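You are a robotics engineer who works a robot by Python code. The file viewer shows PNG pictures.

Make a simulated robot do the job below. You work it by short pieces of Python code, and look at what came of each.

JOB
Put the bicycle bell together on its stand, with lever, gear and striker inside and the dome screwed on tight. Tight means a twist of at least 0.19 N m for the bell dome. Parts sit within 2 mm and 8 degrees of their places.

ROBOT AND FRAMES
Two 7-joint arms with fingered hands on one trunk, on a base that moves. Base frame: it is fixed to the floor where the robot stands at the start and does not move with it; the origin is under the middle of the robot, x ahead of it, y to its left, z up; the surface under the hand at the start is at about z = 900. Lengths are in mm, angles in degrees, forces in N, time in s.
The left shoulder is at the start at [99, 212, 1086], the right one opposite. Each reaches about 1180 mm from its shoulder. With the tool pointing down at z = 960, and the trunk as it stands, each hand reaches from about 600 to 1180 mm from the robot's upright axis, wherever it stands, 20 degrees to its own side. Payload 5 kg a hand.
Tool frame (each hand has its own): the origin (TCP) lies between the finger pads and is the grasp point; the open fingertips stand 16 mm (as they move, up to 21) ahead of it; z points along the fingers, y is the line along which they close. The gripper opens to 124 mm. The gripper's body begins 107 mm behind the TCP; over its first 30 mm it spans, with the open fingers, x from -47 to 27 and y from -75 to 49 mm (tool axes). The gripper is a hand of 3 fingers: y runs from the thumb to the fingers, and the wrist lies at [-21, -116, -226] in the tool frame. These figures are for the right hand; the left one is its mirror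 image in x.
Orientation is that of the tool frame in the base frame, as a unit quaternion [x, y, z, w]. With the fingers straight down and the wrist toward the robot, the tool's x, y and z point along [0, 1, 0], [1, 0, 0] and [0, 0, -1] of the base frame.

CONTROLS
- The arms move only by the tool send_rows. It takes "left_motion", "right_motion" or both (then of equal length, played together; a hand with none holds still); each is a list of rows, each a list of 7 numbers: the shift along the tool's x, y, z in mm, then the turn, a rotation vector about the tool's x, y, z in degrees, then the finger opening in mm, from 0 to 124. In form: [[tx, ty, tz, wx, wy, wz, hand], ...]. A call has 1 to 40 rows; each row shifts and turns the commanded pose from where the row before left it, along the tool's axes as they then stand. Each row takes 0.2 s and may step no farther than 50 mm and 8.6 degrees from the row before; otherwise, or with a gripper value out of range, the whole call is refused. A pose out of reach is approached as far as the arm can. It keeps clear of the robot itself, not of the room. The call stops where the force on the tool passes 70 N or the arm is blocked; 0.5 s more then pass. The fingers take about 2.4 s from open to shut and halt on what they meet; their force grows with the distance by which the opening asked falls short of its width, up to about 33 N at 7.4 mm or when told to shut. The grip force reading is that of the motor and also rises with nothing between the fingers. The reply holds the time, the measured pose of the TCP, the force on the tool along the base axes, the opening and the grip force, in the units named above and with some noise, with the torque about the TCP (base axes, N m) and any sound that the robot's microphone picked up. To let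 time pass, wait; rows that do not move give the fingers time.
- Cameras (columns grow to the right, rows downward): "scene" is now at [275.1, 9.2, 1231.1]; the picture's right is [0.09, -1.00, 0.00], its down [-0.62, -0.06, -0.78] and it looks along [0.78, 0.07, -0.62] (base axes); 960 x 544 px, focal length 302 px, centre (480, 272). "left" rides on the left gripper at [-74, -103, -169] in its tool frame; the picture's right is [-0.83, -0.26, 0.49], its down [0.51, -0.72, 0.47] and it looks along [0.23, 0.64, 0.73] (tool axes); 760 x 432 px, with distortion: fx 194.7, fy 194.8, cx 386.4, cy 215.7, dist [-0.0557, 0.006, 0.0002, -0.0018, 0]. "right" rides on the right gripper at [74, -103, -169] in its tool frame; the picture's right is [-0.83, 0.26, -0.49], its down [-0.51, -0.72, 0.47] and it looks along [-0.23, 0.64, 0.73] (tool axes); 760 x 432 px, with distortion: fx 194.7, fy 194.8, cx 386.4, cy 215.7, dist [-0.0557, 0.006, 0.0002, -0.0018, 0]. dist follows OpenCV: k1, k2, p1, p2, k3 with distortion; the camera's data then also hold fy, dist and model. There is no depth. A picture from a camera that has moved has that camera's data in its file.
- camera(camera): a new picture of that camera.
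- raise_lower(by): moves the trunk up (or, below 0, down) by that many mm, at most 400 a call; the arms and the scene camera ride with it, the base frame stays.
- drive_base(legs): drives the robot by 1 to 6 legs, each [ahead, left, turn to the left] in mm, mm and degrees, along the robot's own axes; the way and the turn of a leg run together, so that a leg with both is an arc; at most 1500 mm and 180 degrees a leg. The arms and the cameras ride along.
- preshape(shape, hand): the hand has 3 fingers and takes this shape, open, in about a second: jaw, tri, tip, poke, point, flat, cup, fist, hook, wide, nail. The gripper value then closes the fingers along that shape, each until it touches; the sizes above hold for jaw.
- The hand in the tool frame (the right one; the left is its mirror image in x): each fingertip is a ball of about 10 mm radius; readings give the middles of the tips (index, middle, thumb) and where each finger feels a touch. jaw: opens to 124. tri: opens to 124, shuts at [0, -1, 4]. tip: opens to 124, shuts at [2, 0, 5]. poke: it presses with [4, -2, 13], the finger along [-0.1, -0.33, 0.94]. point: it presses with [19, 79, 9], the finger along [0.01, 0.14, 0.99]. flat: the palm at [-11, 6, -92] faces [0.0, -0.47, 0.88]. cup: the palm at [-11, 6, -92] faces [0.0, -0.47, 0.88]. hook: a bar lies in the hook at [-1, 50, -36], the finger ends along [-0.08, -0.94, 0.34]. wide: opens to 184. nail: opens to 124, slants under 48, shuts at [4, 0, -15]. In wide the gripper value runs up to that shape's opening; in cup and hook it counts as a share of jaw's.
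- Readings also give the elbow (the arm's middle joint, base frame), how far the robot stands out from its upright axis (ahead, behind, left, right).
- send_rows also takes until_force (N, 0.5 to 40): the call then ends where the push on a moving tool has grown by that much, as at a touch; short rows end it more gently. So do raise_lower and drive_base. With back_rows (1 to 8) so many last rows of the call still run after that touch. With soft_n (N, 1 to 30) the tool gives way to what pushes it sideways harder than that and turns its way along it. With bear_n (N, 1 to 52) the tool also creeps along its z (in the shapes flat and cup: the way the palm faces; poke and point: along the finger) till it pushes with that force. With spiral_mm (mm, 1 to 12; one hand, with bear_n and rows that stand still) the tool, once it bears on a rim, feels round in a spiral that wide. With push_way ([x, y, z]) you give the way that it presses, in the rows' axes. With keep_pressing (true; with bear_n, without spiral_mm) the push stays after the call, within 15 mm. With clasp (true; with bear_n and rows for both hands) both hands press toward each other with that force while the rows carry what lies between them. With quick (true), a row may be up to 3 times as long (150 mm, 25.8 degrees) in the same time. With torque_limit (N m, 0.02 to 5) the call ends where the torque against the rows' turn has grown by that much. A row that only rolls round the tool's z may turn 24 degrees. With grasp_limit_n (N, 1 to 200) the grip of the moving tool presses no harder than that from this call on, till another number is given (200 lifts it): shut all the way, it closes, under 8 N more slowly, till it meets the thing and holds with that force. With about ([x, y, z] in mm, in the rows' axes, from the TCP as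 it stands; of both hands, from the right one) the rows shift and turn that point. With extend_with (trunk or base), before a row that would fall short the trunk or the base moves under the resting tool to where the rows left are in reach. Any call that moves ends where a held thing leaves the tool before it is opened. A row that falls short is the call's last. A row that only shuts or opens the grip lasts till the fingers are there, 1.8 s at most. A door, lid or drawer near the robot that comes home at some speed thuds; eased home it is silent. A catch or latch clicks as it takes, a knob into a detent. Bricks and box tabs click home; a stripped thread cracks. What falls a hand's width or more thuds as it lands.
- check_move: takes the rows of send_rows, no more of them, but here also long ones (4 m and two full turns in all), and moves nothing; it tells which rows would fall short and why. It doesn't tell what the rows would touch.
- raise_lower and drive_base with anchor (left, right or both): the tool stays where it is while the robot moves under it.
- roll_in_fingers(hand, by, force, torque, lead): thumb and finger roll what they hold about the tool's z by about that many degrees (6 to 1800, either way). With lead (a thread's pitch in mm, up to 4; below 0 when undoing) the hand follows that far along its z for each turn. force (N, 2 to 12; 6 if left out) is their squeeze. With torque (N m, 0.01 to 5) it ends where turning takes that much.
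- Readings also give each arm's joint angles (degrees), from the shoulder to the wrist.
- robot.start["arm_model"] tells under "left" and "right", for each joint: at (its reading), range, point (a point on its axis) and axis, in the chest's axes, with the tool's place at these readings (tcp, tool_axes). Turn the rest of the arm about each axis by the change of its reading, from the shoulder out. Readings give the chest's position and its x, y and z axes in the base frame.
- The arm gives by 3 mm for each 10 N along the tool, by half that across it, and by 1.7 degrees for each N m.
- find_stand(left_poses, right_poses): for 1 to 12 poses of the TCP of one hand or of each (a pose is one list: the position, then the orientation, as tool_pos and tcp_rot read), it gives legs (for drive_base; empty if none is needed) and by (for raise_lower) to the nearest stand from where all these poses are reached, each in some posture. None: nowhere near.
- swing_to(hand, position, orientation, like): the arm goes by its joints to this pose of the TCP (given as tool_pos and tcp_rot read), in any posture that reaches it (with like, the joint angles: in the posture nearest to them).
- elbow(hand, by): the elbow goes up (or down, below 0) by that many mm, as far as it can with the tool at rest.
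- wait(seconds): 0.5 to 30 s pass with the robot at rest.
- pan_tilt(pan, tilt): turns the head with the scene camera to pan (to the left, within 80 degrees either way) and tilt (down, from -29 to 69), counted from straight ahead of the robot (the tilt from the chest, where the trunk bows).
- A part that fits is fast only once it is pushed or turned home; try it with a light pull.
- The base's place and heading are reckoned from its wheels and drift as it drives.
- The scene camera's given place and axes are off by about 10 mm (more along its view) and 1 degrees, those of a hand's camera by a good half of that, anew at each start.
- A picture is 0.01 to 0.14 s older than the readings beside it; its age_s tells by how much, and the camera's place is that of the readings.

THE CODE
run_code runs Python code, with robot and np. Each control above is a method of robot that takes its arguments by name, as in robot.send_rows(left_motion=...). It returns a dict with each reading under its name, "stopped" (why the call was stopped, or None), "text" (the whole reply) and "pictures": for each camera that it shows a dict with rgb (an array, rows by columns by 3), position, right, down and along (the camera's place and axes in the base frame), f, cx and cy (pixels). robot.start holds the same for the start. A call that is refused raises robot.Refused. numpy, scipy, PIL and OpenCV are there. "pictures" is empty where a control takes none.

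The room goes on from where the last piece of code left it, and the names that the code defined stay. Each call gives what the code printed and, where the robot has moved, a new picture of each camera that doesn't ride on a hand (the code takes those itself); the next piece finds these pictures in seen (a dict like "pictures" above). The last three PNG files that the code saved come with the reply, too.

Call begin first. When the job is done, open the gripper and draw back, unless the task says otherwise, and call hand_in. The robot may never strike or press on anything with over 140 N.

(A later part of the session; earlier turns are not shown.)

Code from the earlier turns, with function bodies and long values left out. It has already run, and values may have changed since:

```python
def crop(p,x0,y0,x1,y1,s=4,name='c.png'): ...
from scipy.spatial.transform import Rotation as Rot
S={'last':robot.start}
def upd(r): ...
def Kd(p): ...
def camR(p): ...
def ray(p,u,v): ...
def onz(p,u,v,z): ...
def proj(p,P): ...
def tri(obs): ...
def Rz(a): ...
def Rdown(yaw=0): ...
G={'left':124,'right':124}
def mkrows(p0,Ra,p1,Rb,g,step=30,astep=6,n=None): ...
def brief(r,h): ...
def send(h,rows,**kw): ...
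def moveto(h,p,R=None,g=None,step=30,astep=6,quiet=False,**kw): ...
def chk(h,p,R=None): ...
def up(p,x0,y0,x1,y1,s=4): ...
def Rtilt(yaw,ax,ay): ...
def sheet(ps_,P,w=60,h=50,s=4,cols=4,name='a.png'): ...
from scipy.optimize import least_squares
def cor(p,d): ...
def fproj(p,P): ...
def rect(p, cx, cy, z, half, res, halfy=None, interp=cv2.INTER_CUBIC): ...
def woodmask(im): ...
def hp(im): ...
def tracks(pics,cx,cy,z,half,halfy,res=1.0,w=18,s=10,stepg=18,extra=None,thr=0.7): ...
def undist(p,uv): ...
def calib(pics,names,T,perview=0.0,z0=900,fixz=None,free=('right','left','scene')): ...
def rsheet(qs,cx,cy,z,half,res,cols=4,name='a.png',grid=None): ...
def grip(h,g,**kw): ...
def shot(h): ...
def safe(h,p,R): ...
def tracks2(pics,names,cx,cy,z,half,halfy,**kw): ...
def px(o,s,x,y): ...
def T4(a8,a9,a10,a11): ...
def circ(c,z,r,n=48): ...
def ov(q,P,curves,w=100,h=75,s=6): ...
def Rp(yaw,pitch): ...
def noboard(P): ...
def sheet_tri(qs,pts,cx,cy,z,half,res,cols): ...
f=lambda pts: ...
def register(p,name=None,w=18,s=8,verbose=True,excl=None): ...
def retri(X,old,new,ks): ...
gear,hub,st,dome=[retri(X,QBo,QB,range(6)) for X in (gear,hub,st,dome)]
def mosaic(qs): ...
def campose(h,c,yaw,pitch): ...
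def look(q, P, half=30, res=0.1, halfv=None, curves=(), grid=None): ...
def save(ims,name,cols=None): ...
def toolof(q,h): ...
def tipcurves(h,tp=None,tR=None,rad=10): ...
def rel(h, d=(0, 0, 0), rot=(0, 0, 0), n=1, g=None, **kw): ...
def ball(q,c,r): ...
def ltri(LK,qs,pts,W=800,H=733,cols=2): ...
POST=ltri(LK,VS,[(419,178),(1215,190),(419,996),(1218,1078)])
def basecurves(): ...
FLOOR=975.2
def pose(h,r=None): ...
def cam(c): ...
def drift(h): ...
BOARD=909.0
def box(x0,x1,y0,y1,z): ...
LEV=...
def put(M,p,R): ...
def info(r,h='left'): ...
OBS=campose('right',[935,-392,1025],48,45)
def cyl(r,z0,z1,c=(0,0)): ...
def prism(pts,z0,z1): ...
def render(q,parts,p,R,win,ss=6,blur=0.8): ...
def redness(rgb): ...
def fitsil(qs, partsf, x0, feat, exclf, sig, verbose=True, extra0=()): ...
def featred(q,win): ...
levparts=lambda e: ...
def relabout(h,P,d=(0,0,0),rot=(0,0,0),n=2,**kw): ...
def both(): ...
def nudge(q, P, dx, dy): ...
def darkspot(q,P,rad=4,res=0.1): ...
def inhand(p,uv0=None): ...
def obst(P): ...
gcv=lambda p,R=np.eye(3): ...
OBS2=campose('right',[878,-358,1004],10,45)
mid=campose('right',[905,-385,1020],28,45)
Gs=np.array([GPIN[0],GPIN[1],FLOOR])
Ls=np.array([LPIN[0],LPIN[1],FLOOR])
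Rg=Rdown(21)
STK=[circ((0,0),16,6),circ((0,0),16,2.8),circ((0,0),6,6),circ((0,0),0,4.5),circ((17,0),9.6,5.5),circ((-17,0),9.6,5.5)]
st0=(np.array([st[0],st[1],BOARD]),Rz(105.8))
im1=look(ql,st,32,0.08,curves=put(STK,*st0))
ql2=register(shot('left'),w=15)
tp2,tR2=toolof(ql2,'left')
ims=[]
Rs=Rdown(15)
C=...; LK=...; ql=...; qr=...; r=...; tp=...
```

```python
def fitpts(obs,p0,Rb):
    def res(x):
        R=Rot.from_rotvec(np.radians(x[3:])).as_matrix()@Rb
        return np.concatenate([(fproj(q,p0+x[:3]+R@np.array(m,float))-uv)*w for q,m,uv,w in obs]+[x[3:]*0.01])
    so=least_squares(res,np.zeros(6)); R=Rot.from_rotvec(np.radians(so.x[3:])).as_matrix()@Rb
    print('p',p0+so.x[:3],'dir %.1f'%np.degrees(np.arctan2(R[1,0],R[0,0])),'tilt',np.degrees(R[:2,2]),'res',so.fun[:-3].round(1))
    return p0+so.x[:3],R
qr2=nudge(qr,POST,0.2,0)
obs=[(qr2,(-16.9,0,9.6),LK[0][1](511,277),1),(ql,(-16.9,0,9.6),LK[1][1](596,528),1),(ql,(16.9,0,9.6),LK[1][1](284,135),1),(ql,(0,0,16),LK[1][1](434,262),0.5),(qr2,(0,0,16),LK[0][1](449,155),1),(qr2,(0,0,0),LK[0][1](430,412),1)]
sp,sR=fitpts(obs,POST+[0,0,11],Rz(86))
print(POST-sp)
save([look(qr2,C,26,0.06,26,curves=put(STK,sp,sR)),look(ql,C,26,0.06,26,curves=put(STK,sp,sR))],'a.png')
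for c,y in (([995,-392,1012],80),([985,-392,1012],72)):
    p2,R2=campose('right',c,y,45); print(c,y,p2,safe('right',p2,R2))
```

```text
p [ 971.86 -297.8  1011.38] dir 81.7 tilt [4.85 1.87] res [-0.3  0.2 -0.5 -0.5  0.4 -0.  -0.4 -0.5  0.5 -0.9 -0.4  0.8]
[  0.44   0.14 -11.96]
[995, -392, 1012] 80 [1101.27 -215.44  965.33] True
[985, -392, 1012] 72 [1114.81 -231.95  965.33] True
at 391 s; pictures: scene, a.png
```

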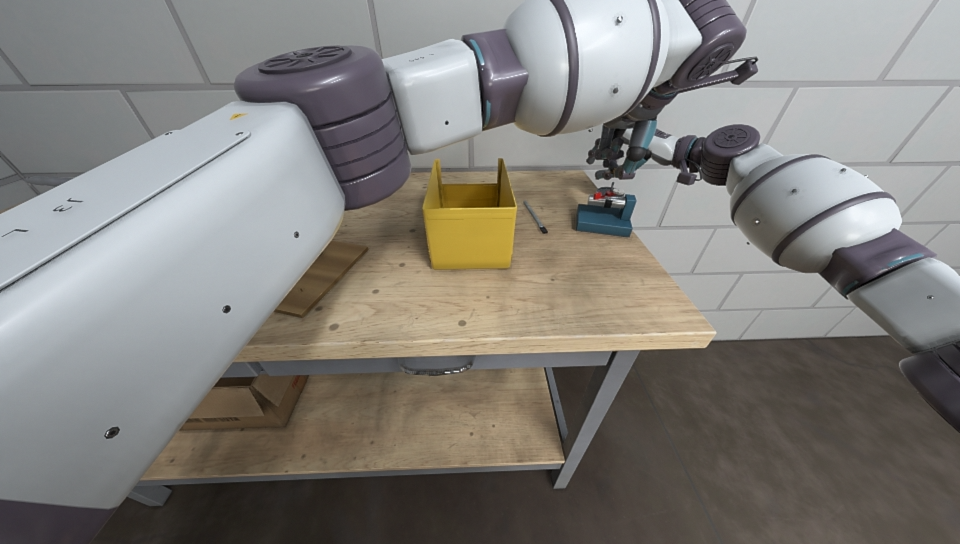

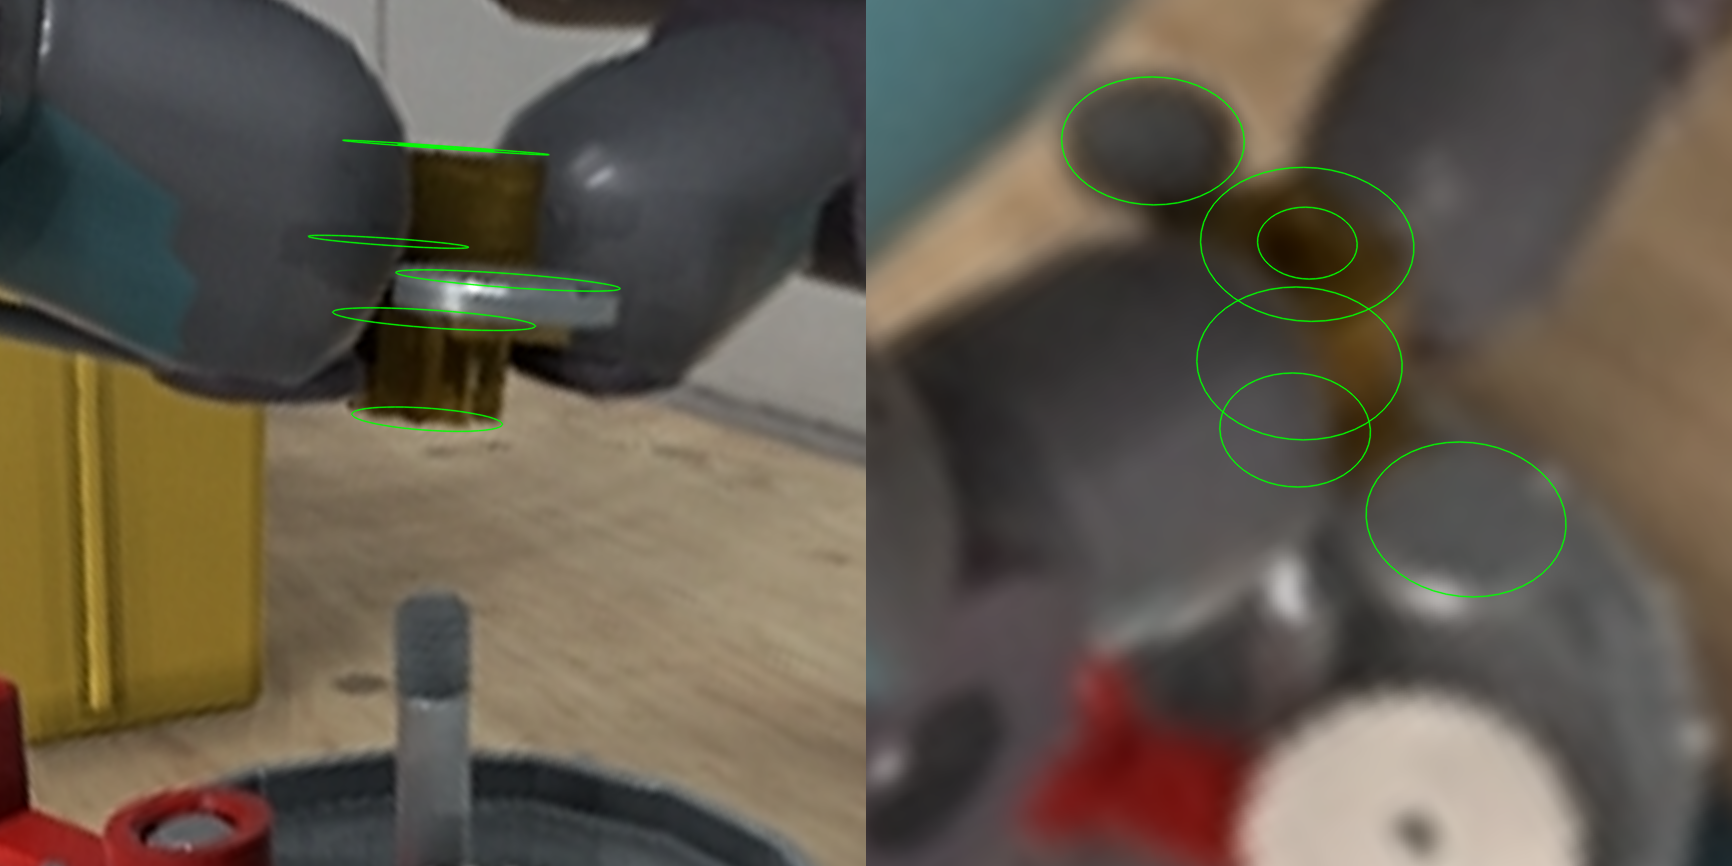

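```python
relabout('left',sp,(0.44,0.14,-2),(1.6,-4.5,0),n=3)
rel('left',(0,0,-7.3),n=5,until_force=2.5)
qr=nudge(register(shot('right'),w=13),POST,0.5,0); ql=register(shot('left'),w=11,s=6)
C=POST+[0,0,7]; s1=(POST+[0,0,2.7],Rz(81.7))
LK=[look(qr,C,26,0.06,22),look(ql,C,26,0.06,22)]
save(LK+[look(qr,C,26,0.06,22,curves=put(STK,*s1)+basecurves()),look(ql,C,26,0.06,22,curves=put(STK,*s1)+basecurves())],'a.png',2)
```

```text
left pos [ 972.24 -293.07 1008.7 ] yaw 15.0 z [ 0.07  0.03 -1.  ] F [-0.5, 1.6, 0.2] T [0.02, 0.01, -0.01] w 5.9 gf 5.3 stop None
left pos [ 975.64 -292.85  998.7 ] yaw 15.0 z [ 0.07  0.03 -1.  ] F [-0.2, 0.7, 0.9] T [0.0, 0.0, 0.0] w 5.9 gf 4.9 stop None
reg right 79 err 0.15 shift [ 0.37  0.14 -0.52] [-0.02  0.12 -0.07]
reg left 34 err 0.17 shift [-0.21  0.52 -0.2 ] [ 0.   -0.05 -0.07]
at 394 s; pictures: scene, a.png
```

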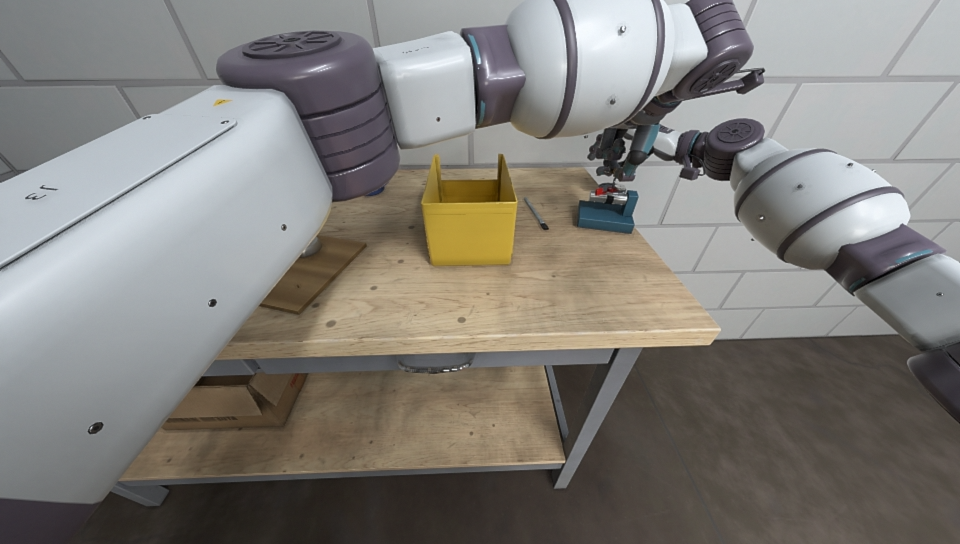

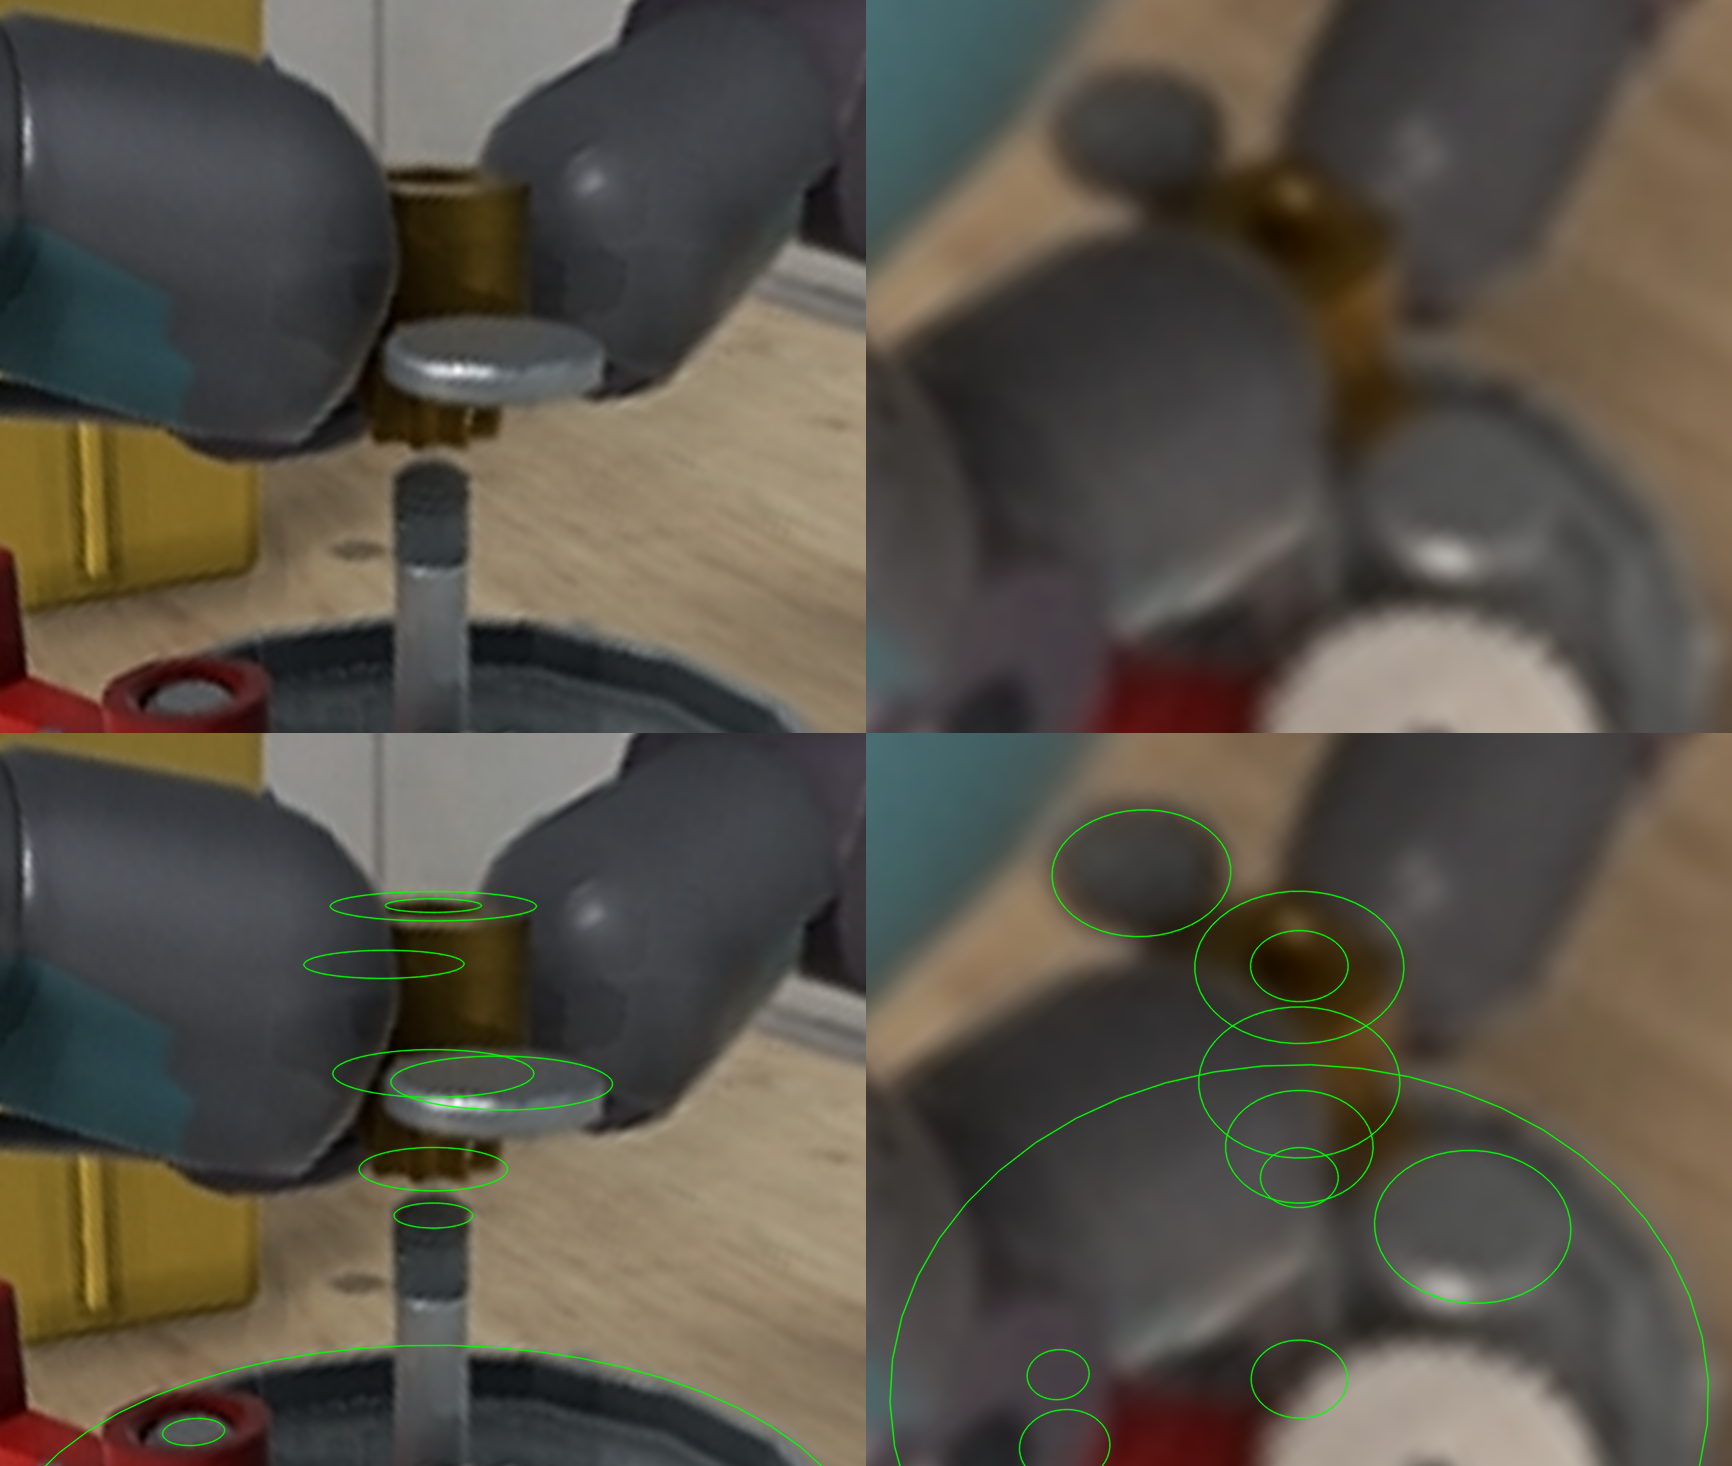

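```python
ims=[]
rel('left',(0.15,-0.4,-1),n=2,until_force=3)
for dz in (-3,-3,-4,-4):
    r=rel('left',(0,0,dz),n=5,until_force=3)
    p=shot('right'); info(S['last']); ims.append(look(dict(qr,rgb=p['rgb']),POST-[0,0,2],30,0.07,22))
    if r['stopped'] or np.linalg.norm(S['last']['left_mean force'])>1.3: break
save(ims,'a.png',2)
```

```text
left pos [ 973.65 -294.66  998.2 ] yaw 15.0 z [ 0.07  0.03 -1.  ] F [0.1, 0.2, -0.9] T [0.02, -0.02, 0.02] w 5.9 gf 5.5 stop None
left pos [ 975.55 -294.05  996.3 ] yaw 15.0 z [ 0.07  0.03 -1.  ] F [0.5, -0.2, -0.3] T [-0.02, 0.0, 0.02] w 5.9 gf 4.7 stop None
{'grip_width': 5.9, 'grip_force': 5.0, 'fingertips': [[-6.3, 11.1, -13.7], [12.0, -3.7, -68.5], [-2.7, -15.9, -16.8]], 'touch': [[-5.7, 4.1, -14.8], None, [-2.8, -7.0, -16.2]], 'mean force': [-0.1, 0.29, -0.24]}
[]
left pos [ 973.85 -293.76  993.6 ] yaw 15.0 z [ 0.07  0.03 -1.  ] F [-0.4, -0.2, 0.5] T [-0.02, -0.03, -0.03] w 5.9 gf 5.3 stop None
{'grip_width': 5.9, 'grip_force': 4.9, 'fingertips': [[-6.3, 11.1, -13.7], [12.0, -3.7, -68.5], [-2.7, -15.9, -16.8]], 'touch': [[-6.8, 3.9, -16.2], None, [-3.1, -6.8, -15.6]], 'mean force': [0.17, 0.07, 0.11]}
[]
left pos [ 974.55 -294.96  988.9 ] yaw 15.0 z [ 0.07  0.03 -1.  ] F [-0.7, 1.5, 0.2] T [0.01, 0.01, 0.0] w 5.9 gf 4.8 stop None
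{'grip_width': 5.9, 'grip_force': 4.9, 'fingertips': [[-6.3, 11.1, -13.7], [12.0, -3.7, -68.5], [-2.7, -15.9, -16.8]], 'touch': [[-5.5, 4.0, -15.1], None, [-3.1, -7.2, -16.4]], 'mean force': [0.31, -0.15, -0.25]}
[]
left pos [ 974.04 -293.16  985.6 ] yaw 15.0 z [ 0.07  0.03 -1.  ] F [-0.2, -0.8, 0.3] T [-0.03, 0.03, -0.03] w 5.9 gf 4.6 stop None
{'grip_width': 5.9, 'grip_force': 5.2, 'fingertips': [[-6.3, 11.1, -13.7], [12.0, -3.7, -68.5], [-2.7, -15.9, -16.8]], 'touch': [[-6.3, 4.3, -15.2], None, [-2.4, -7.4, -16.8]], 'mean force': [0.05, 0.17, -0.11]}
[]
at 402 s; pictures: scene, a.png
```

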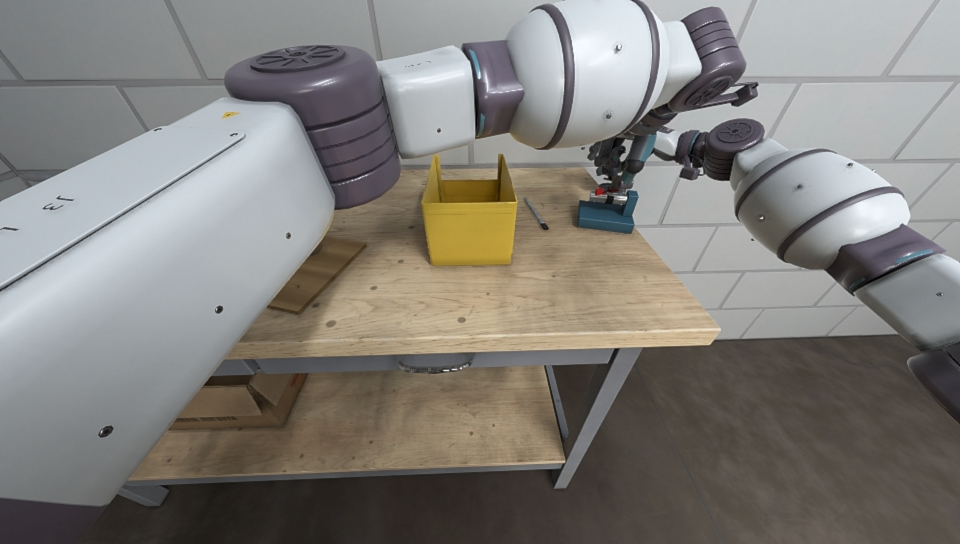

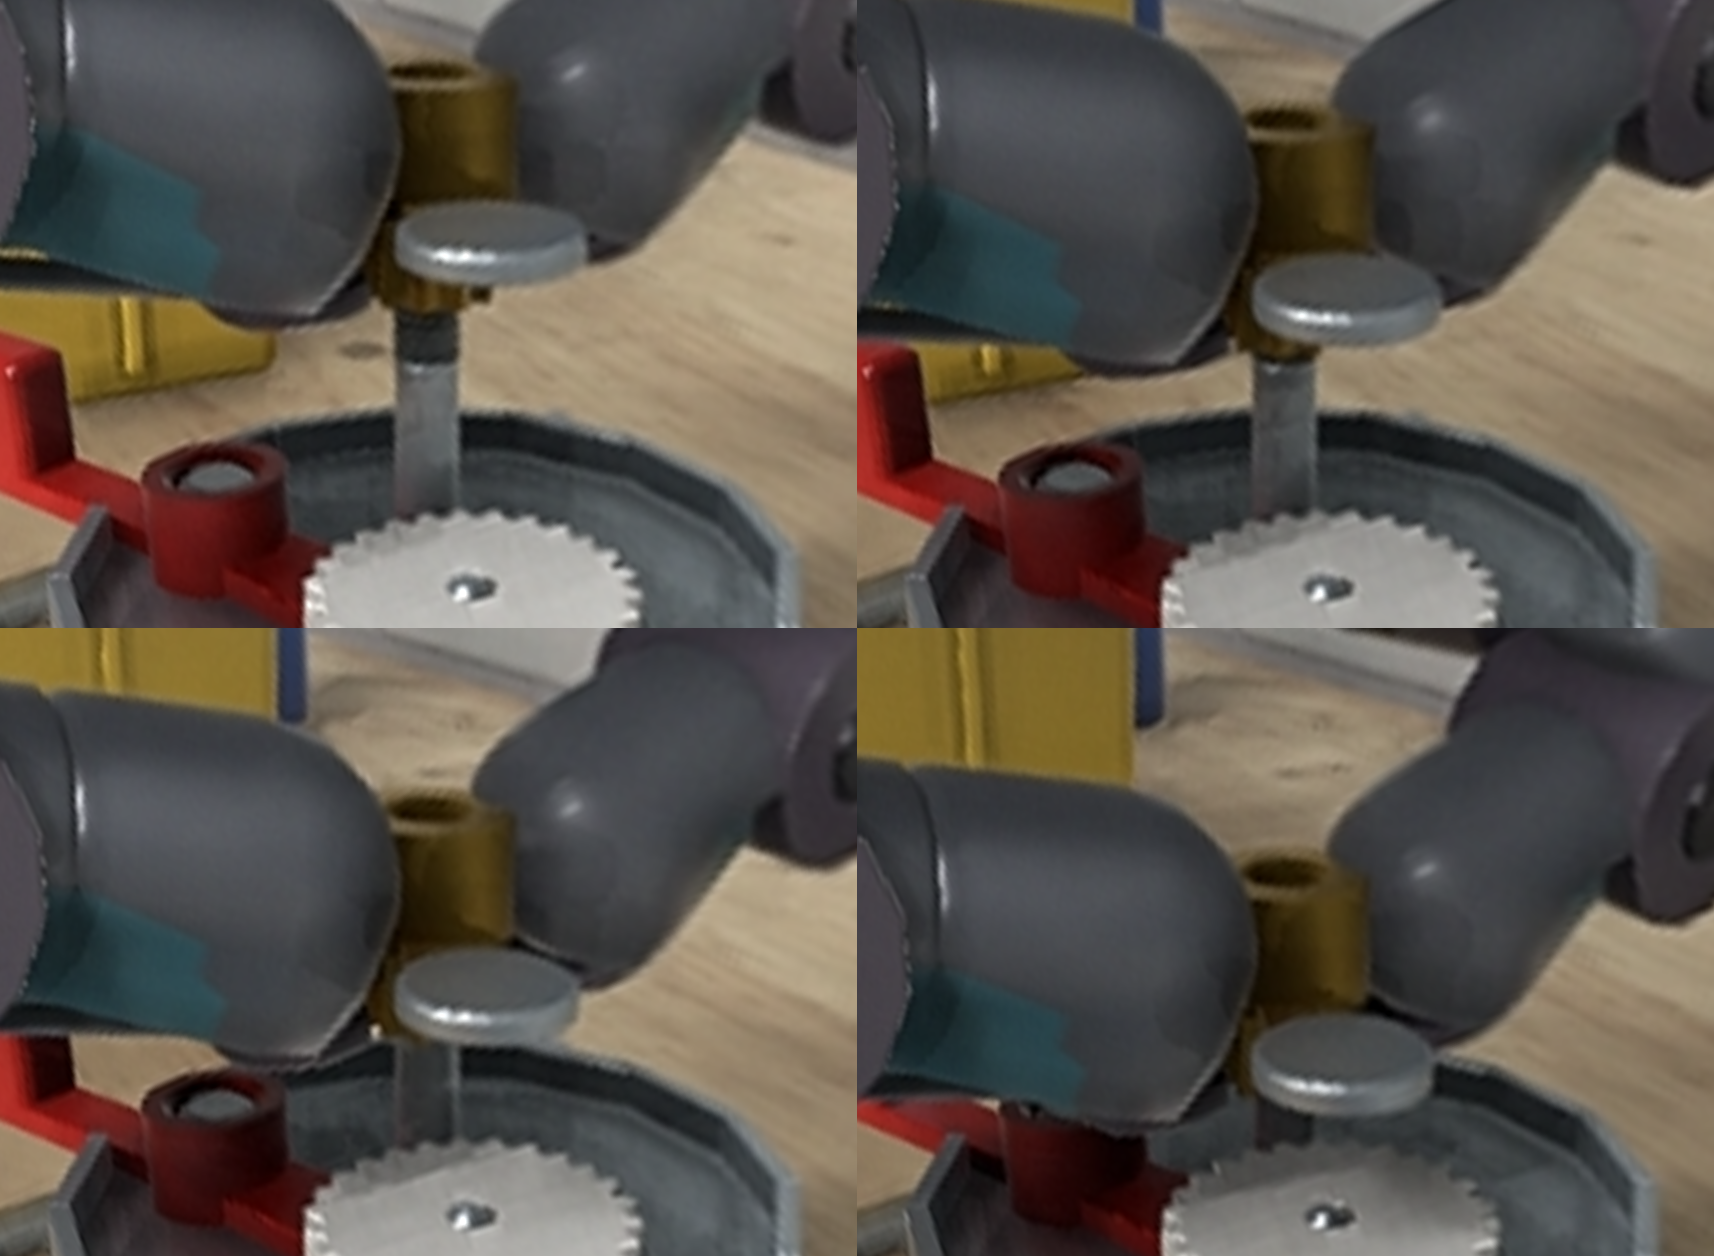

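```python
r=rel('left',(0,0,-2),n=4,until_force=2); upd(robot.wait(seconds=0.5)); info(S['last'])
G['left']=18
r=send('left',[[0,0,0,0,0,0,g] for g in (4,7,10,13,16,18,18,18)]); info(r)
p=shot('right'); im1=look(dict(qr,rgb=p['rgb']),POST-[3,-3,12],36,0.08,24)
rel('left',(0,0,10),n=4); r=rel('left',(0,0,45),n=4); info(r)
qr=nudge(register(shot('right'),w=13),POST,0.4,0)
save([im1,look(qr,POST-[3,-3,12],36,0.08,24)],'a.png',2)
```

```text
left pos [ 973.84 -293.16  982.9 ] yaw 15.0 z [ 0.07  0.03 -1.  ] F [0.1, 0.2, -0.1] T [-0.02, 0.0, -0.01] w 5.9 gf 5.2 stop None
{'grip_width': 5.8, 'grip_force': 4.8, 'fingertips': [[-6.3, 11.1, -13.7], [12.0, -3.7, -68.5], [-1.5, -15.3, -16.8]], 'touch': [[-5.8, 3.6, -14.5], None, [-3.5, -7.2, -15.6]], 'mean force': [0.03, 0.37, -0.16]}
[]
{'grip_width': 18.5, 'grip_force': 0.1, 'fingertips': [[-5.3, 19.5, -13.6], [13.1, -4.2, -56.9], [-3.6, -19.9, -16.1]], 'touch': None, 'mean force': [-0.06, -0.22, -0.14]}
["left joints allow a turn about the tool's z of: [120.0, -60.0]"]
left pos [ 974.54 -292.16  992.3 ] yaw 15.0 z [ 0.07  0.03 -1.  ] F [0.3, 0.1, 0.4] T [-0.03, 0.03, 0.02] w 18.6 gf 0.0 stop None
left pos [ 973.55 -293.96 1037.6 ] yaw 15.0 z [ 0.07  0.03 -1.  ] F [-0.1, 0.3, -0.1] T [0.0, 0.01, 0.0] w 18.6 gf 0.1 stop None
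{'grip_width': 18.6, 'grip_force': 0.1, 'fingertips': [[-5.3, 19.5, -13.6], [13.1, -4.2, -56.9], [-3.6, -19.9, -16.1]], 'touch': None, 'mean force': None}
["left joints allow a turn about the tool's z of: [120.0, -50.0]"]
reg right 106 err 0.15 shift [ 0.37 -0.16 -0.43] [ 0.    0.08 -0.07]
at 409 s; pictures: scene, a.png
```

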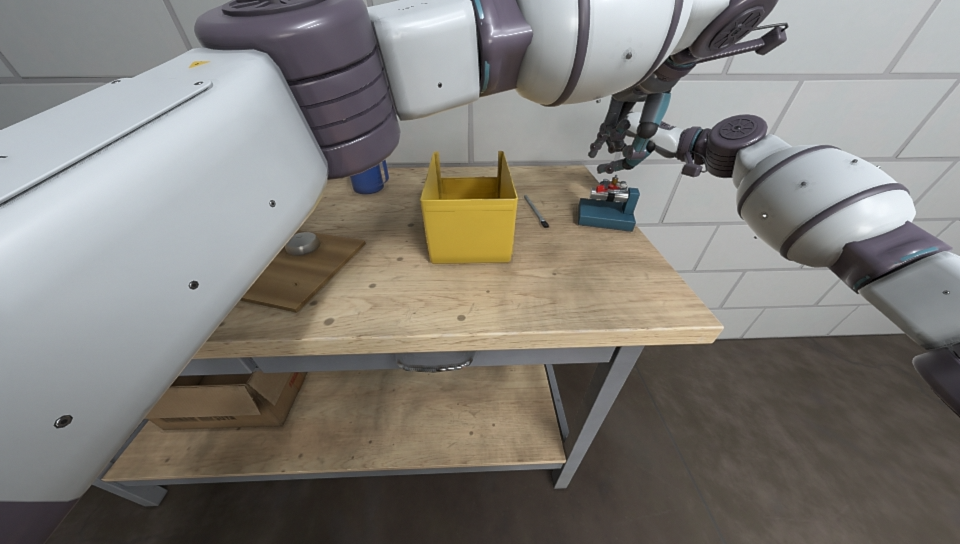

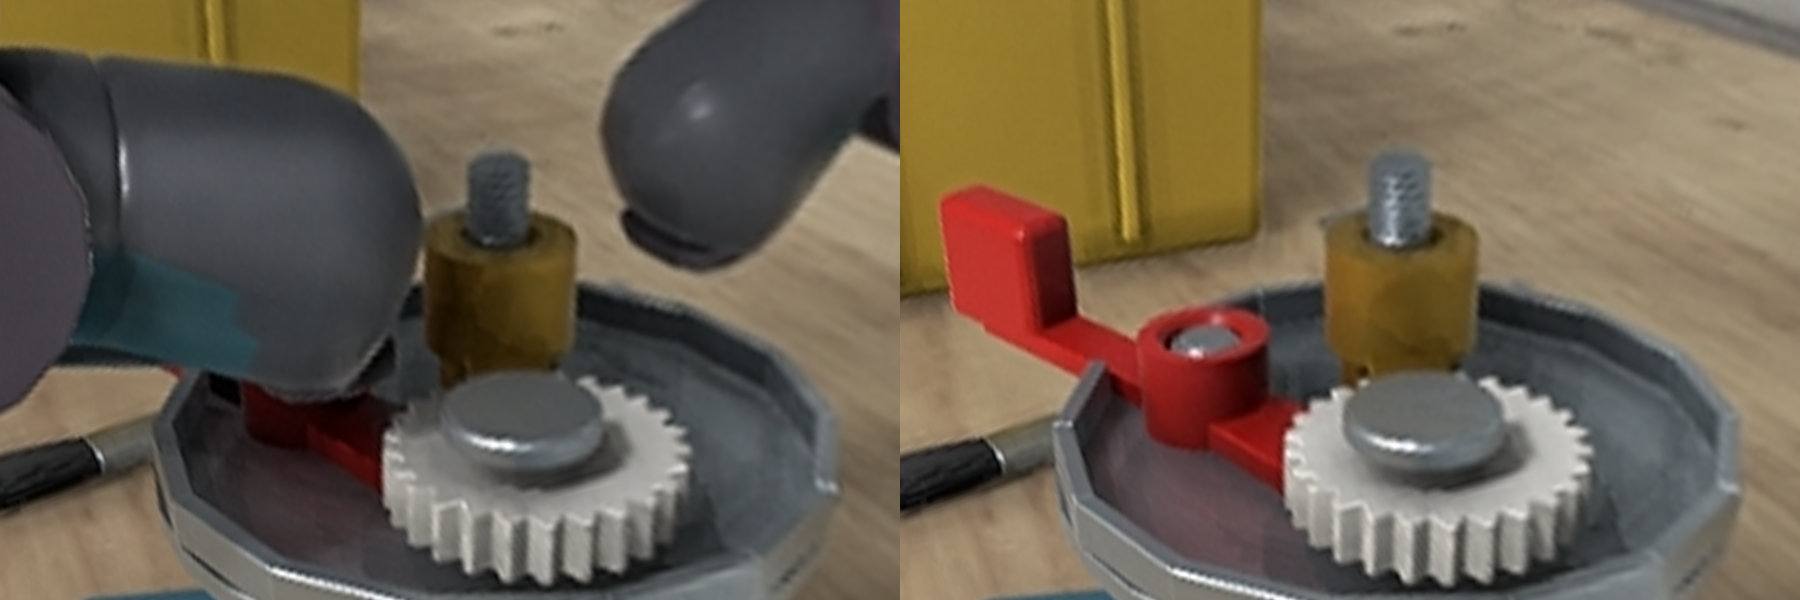

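```python
moveto('left',[950,-270,1095],Rdown(10),step=20)
moveto('left',[820,20,1110],Rdown(10),step=30)
moveto('left',[790,285,1060],Rdown(10),step=30)
moveto('right',*mid,step=10,astep=3); moveto('right',*OBS2,step=10,astep=3)
qB=register(shot('right'),w=9,s=5)
p2,R2=campose('right',[940,-320,1080],10,20); moveto('right',p2,R2,step=12,astep=4); qT=register(shot('right'),w=13)
p2,R2=campose('right',[965,-300,1120],0,5); moveto('right',p2,R2,step=12,astep=4); qT2=register(shot('right'),w=13)
Ss=np.array([POST[0],POST[1],FLOOR+2.5])
cvs=put(LEV,Ls,Rz(116.3))+gcv(Gs)+put(STK,Ss,Rz(74))
save([look(qB,[962,-290,985],45,0.06,22),look(qB,[962,-290,985],45,0.06,22,curves=cvs)],'a.png',1)
save([look(qT,[965,-292,982],45,0.1,45,curves=cvs),look(qT2,[965,-292,982],45,0.1,45,curves=cvs)],'b.png')
```

```text
left pos [ 950.55 -268.95 1095.9 ] yaw 9.9 z [ 0.01  0.   -1.  ] F [-0.3, 0.2, -0.2] T [0.0, 0.03, -0.01] w 18.6 gf 0.0 stop None
left pos [ 820.76   18.96 1108.9 ] yaw 9.8 z [ 0.01 -0.   -1.  ] F [-0.2, 0.5, -0.6] T [-0.02, 0.01, -0.03] w 18.6 gf 0.1 stop None
left pos [ 788.05  285.14 1060.8 ] yaw 10.4 z [-0.01  0.01 -1.  ] F [-0.2, 0.5, -0.3] T [0.04, -0.02, 0.03] w 18.6 gf 0.0 stop None
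right pos [1110.29 -358.94  975.4 ] yaw 28.0 z [ 0.63  0.34 -0.7 ] F [0.7, -0.1, 0.2] T [-0.03, 0.02, 0.0] w 22.1 gf 0.1 stop None
right pos [1078.94 -397.36  955.8 ] yaw 9.8 z [ 0.69  0.12 -0.71] F [0.5, -0.7, 0.2] T [-0.03, 0.01, 0.03] w 22.1 gf 0.1 stop None
register: too few 0
right pos [1105.82 -366.96  955.6 ] yaw 10.1 z [ 0.33  0.05 -0.94] F [-0.8, -0.3, -1.0] T [-0.03, 0.0, 0.0] w 22.1 gf 0.1 stop None
reg right 146 err 0.10 shift [-0.72 -0.3  -1.04] [-0.14  0.02 -0.06]
right pos [1082.25 -375.35  961.2 ] yaw 0.2 z [ 0.1   0.01 -0.99] F [0.2, -0.3, -0.1] T [0.01, -0.01, 0.0] w 22.1 gf 0.0 stop None
reg right 118 err 0.11 shift [-0.11  0.16  0.68] [ 0.03 -0.04  0.07]
at 425 s; pictures: scene, a.png, b.png
```

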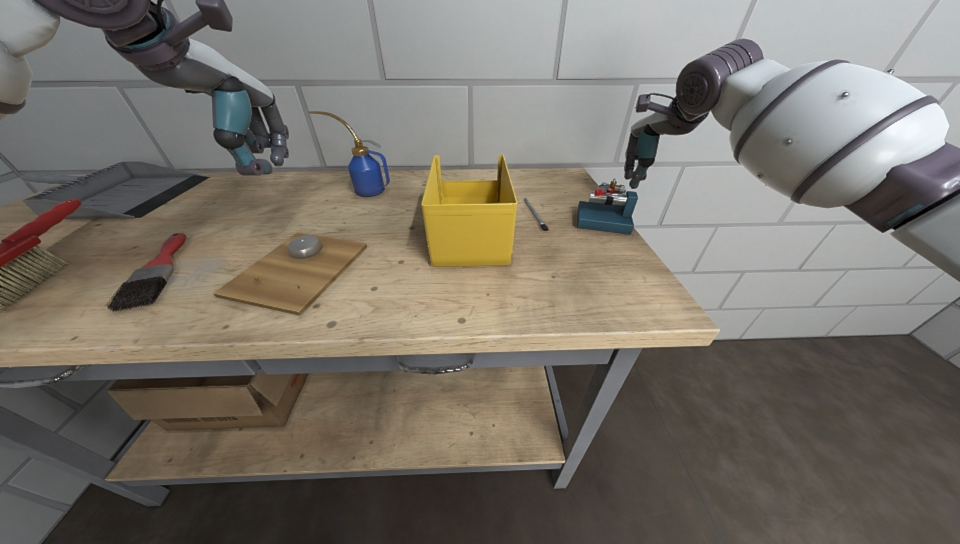

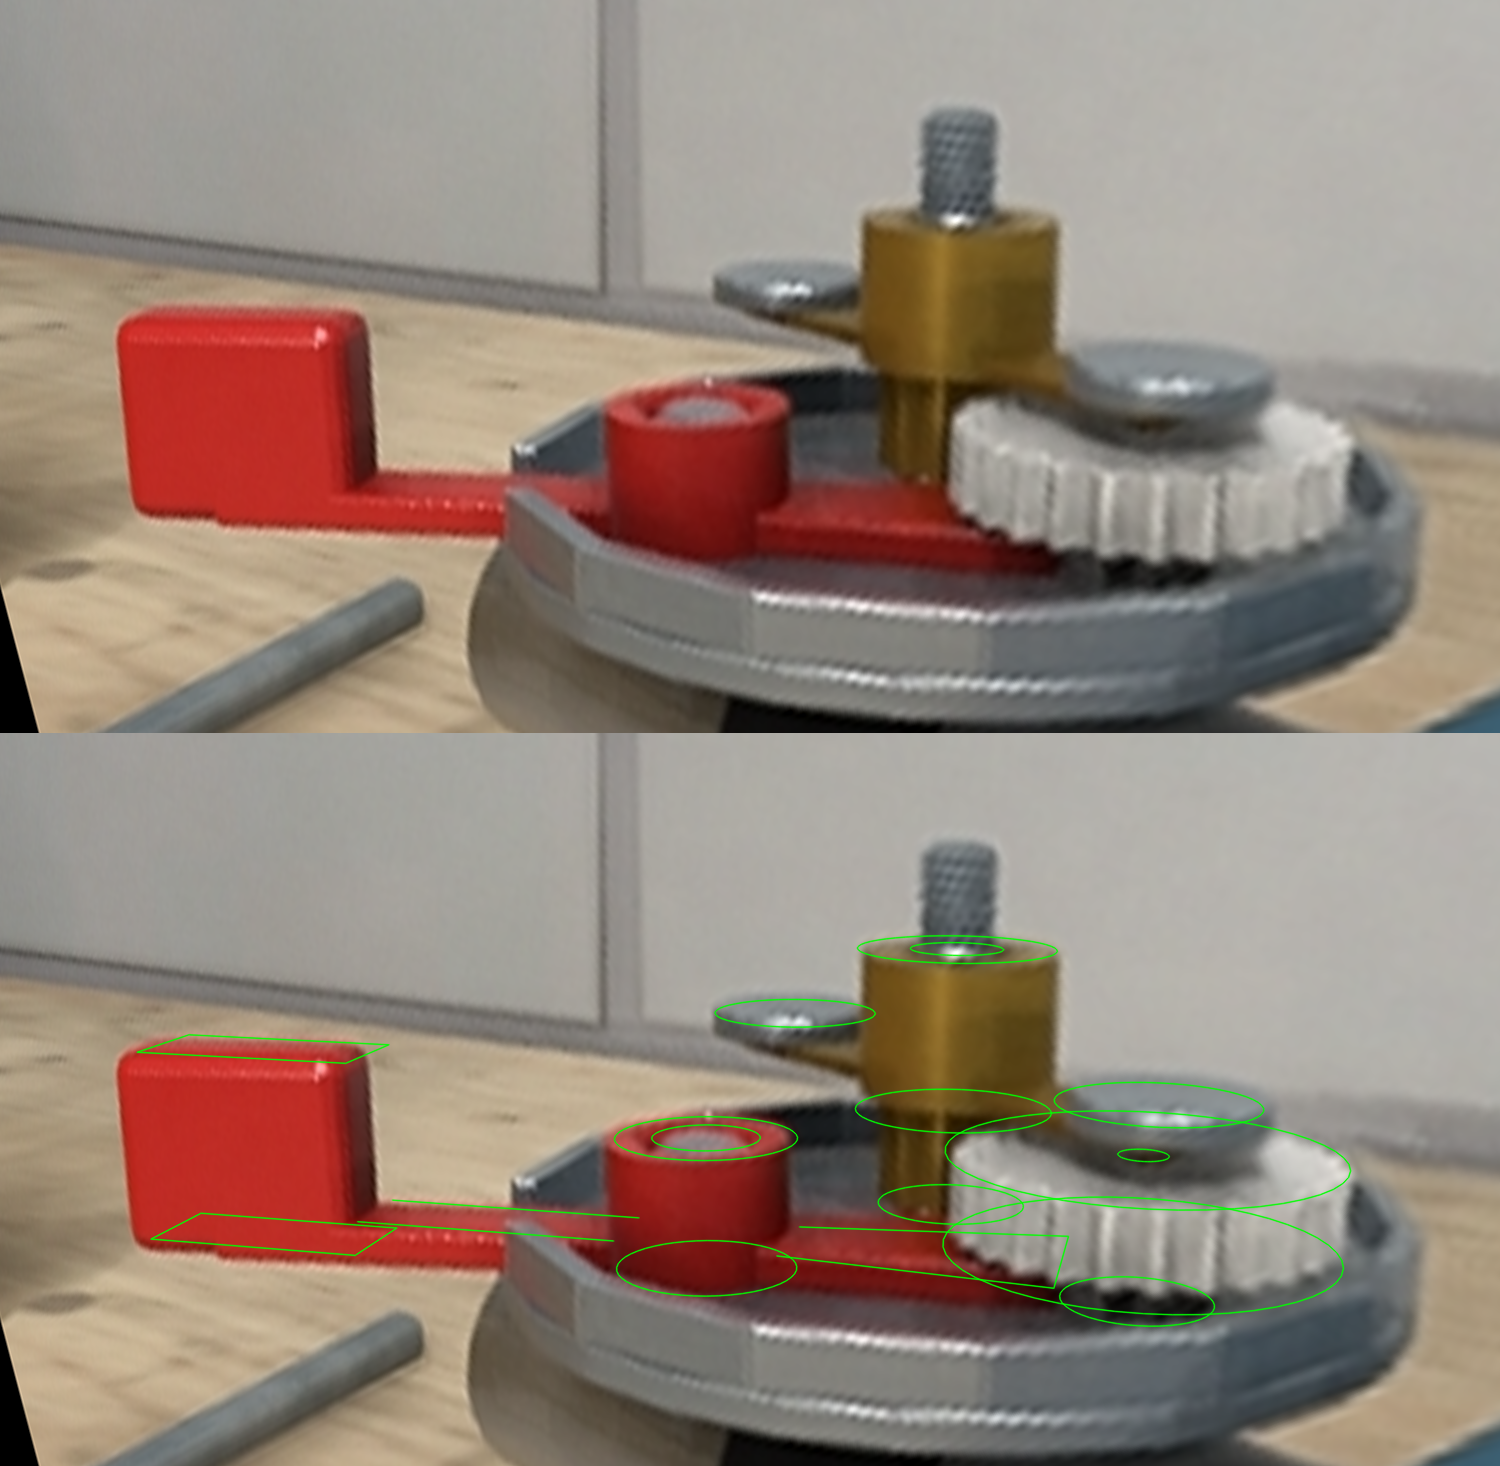

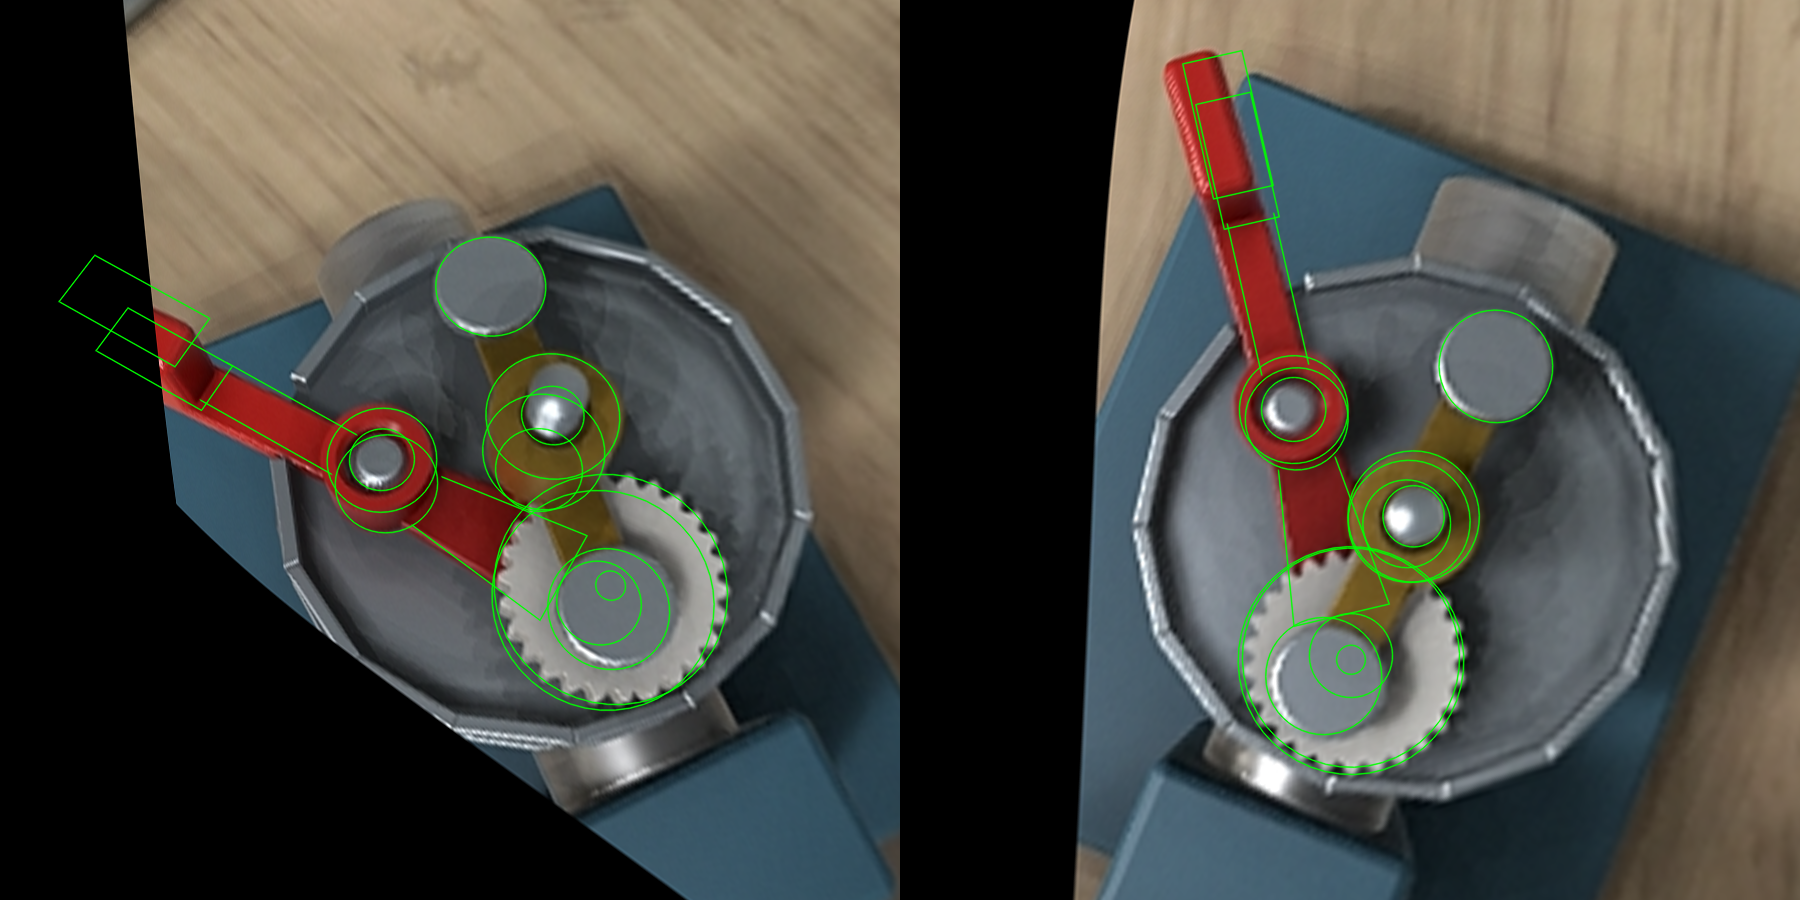

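```python
LK=[look(qT,[965,-292,982],45,0.1,45),look(qT2,[965,-292,982],45,0.1,45)]
print('upright corners'); ltri(LK,[qT,qT2],[(802,713),(1408,868)],900,900,2)
moveto('right',[1100,-380,1020],Rp(20,25),step=15,astep=4); moveto('right',*OBS,step=12,astep=4)
r=upd(robot.preshape(shape='tri',hand='left')); info(r)
for g in (50,56,76):
    r=grip('left',g); info(r)
Rg=Rdown(10)
r=moveto('left',[dome[0],dome[1],965],Rg,step=20); print(r['left_elbow'])
ql=register(shot('left'),w=15); tp,tR=toolof(ql,'left'); print('true',tp)
ft=np.array(S['last']['left_fingertips'])
DOME=[circ((0,0),0,29),circ((0,0),16.5,25.5),circ((0,0),21.3,4)]
d0=(np.array([dome[0],dome[1],BOARD]),np.eye(3))
save([look(ql,dome+[0,0,10],70,0.15,curves=put(DOME,*d0)+[ball(ql,tp+tR@f_,9.5) for f_ in ft])],'a.png')
```

```text
upright corners
[ 980.71 -332.25  972.93] 0.26
right pos [1100.07 -379.18 1020.2 ] yaw 20.0 z [ 0.39  0.15 -0.91] F [0.3, -0.4, -1.1] T [-0.01, -0.01, 0.0] w 22.1 gf 0.1 stop None
right pos [1119.07 -299.11  977.7 ] yaw 48.2 z [ 0.47  0.53 -0.71] F [0.3, -0.2, 0.1] T [-0.01, 0.0, 0.04] w 22.1 gf 0.1 stop None
{'grip_width': 113.5, 'grip_force': 0.1, 'fingertips': [[-12.6, 69.3, 4.1], [13.2, 64.3, 5.2], [-0.9, -70.3, 3.0]], 'touch': None, 'mean force': None}
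[]
{'grip_width': 49.6, 'grip_force': 0.0, 'fingertips': [[-12.5, 33.5, 4.7], [11.9, 33.9, 5.0], [-0.4, -36.1, 3.4]], 'touch': None, 'mean force': [-0.05, -0.03, 0.26]}
["left joints allow a turn about the tool's z of: [190.0, -100.0]"]
{'grip_width': 54.6, 'grip_force': 0.0, 'fingertips': [[-12.0, 36.6, 5.5], [11.6, 37.6, 4.4], [-0.3, -39.5, 4.1]], 'touch': None, 'mean force': [0.3, 0.08, -0.33]}
["left joints allow a turn about the tool's z of: [190.0, -100.0]"]
{'grip_width': 75.5, 'grip_force': 0.0, 'fingertips': [[-12.2, 46.9, 5.6], [12.0, 47.0, 4.9], [0.0, -49.5, 4.4]], 'touch': None, 'mean force': [0.27, -0.03, -0.08]}
["left joints allow a turn about the tool's z of: [190.0, -100.0]"]
left pos [795.14 290.07 965.5 ] yaw 9.8 z [-0.  0. -1.] F [0.0, -0.3, 0.8] T [-0.01, 0.01, 0.0] w 76.0 gf 0.1 stop None
[347.5, 567.8, 1091.8]
reg left 267 err 0.11 shift [ 0.25 -0.31 -0.11] [-0.11  0.07 -0.06]
true [795.02 290.23 966.11]
at 436 s; pictures: scene, a.png
```

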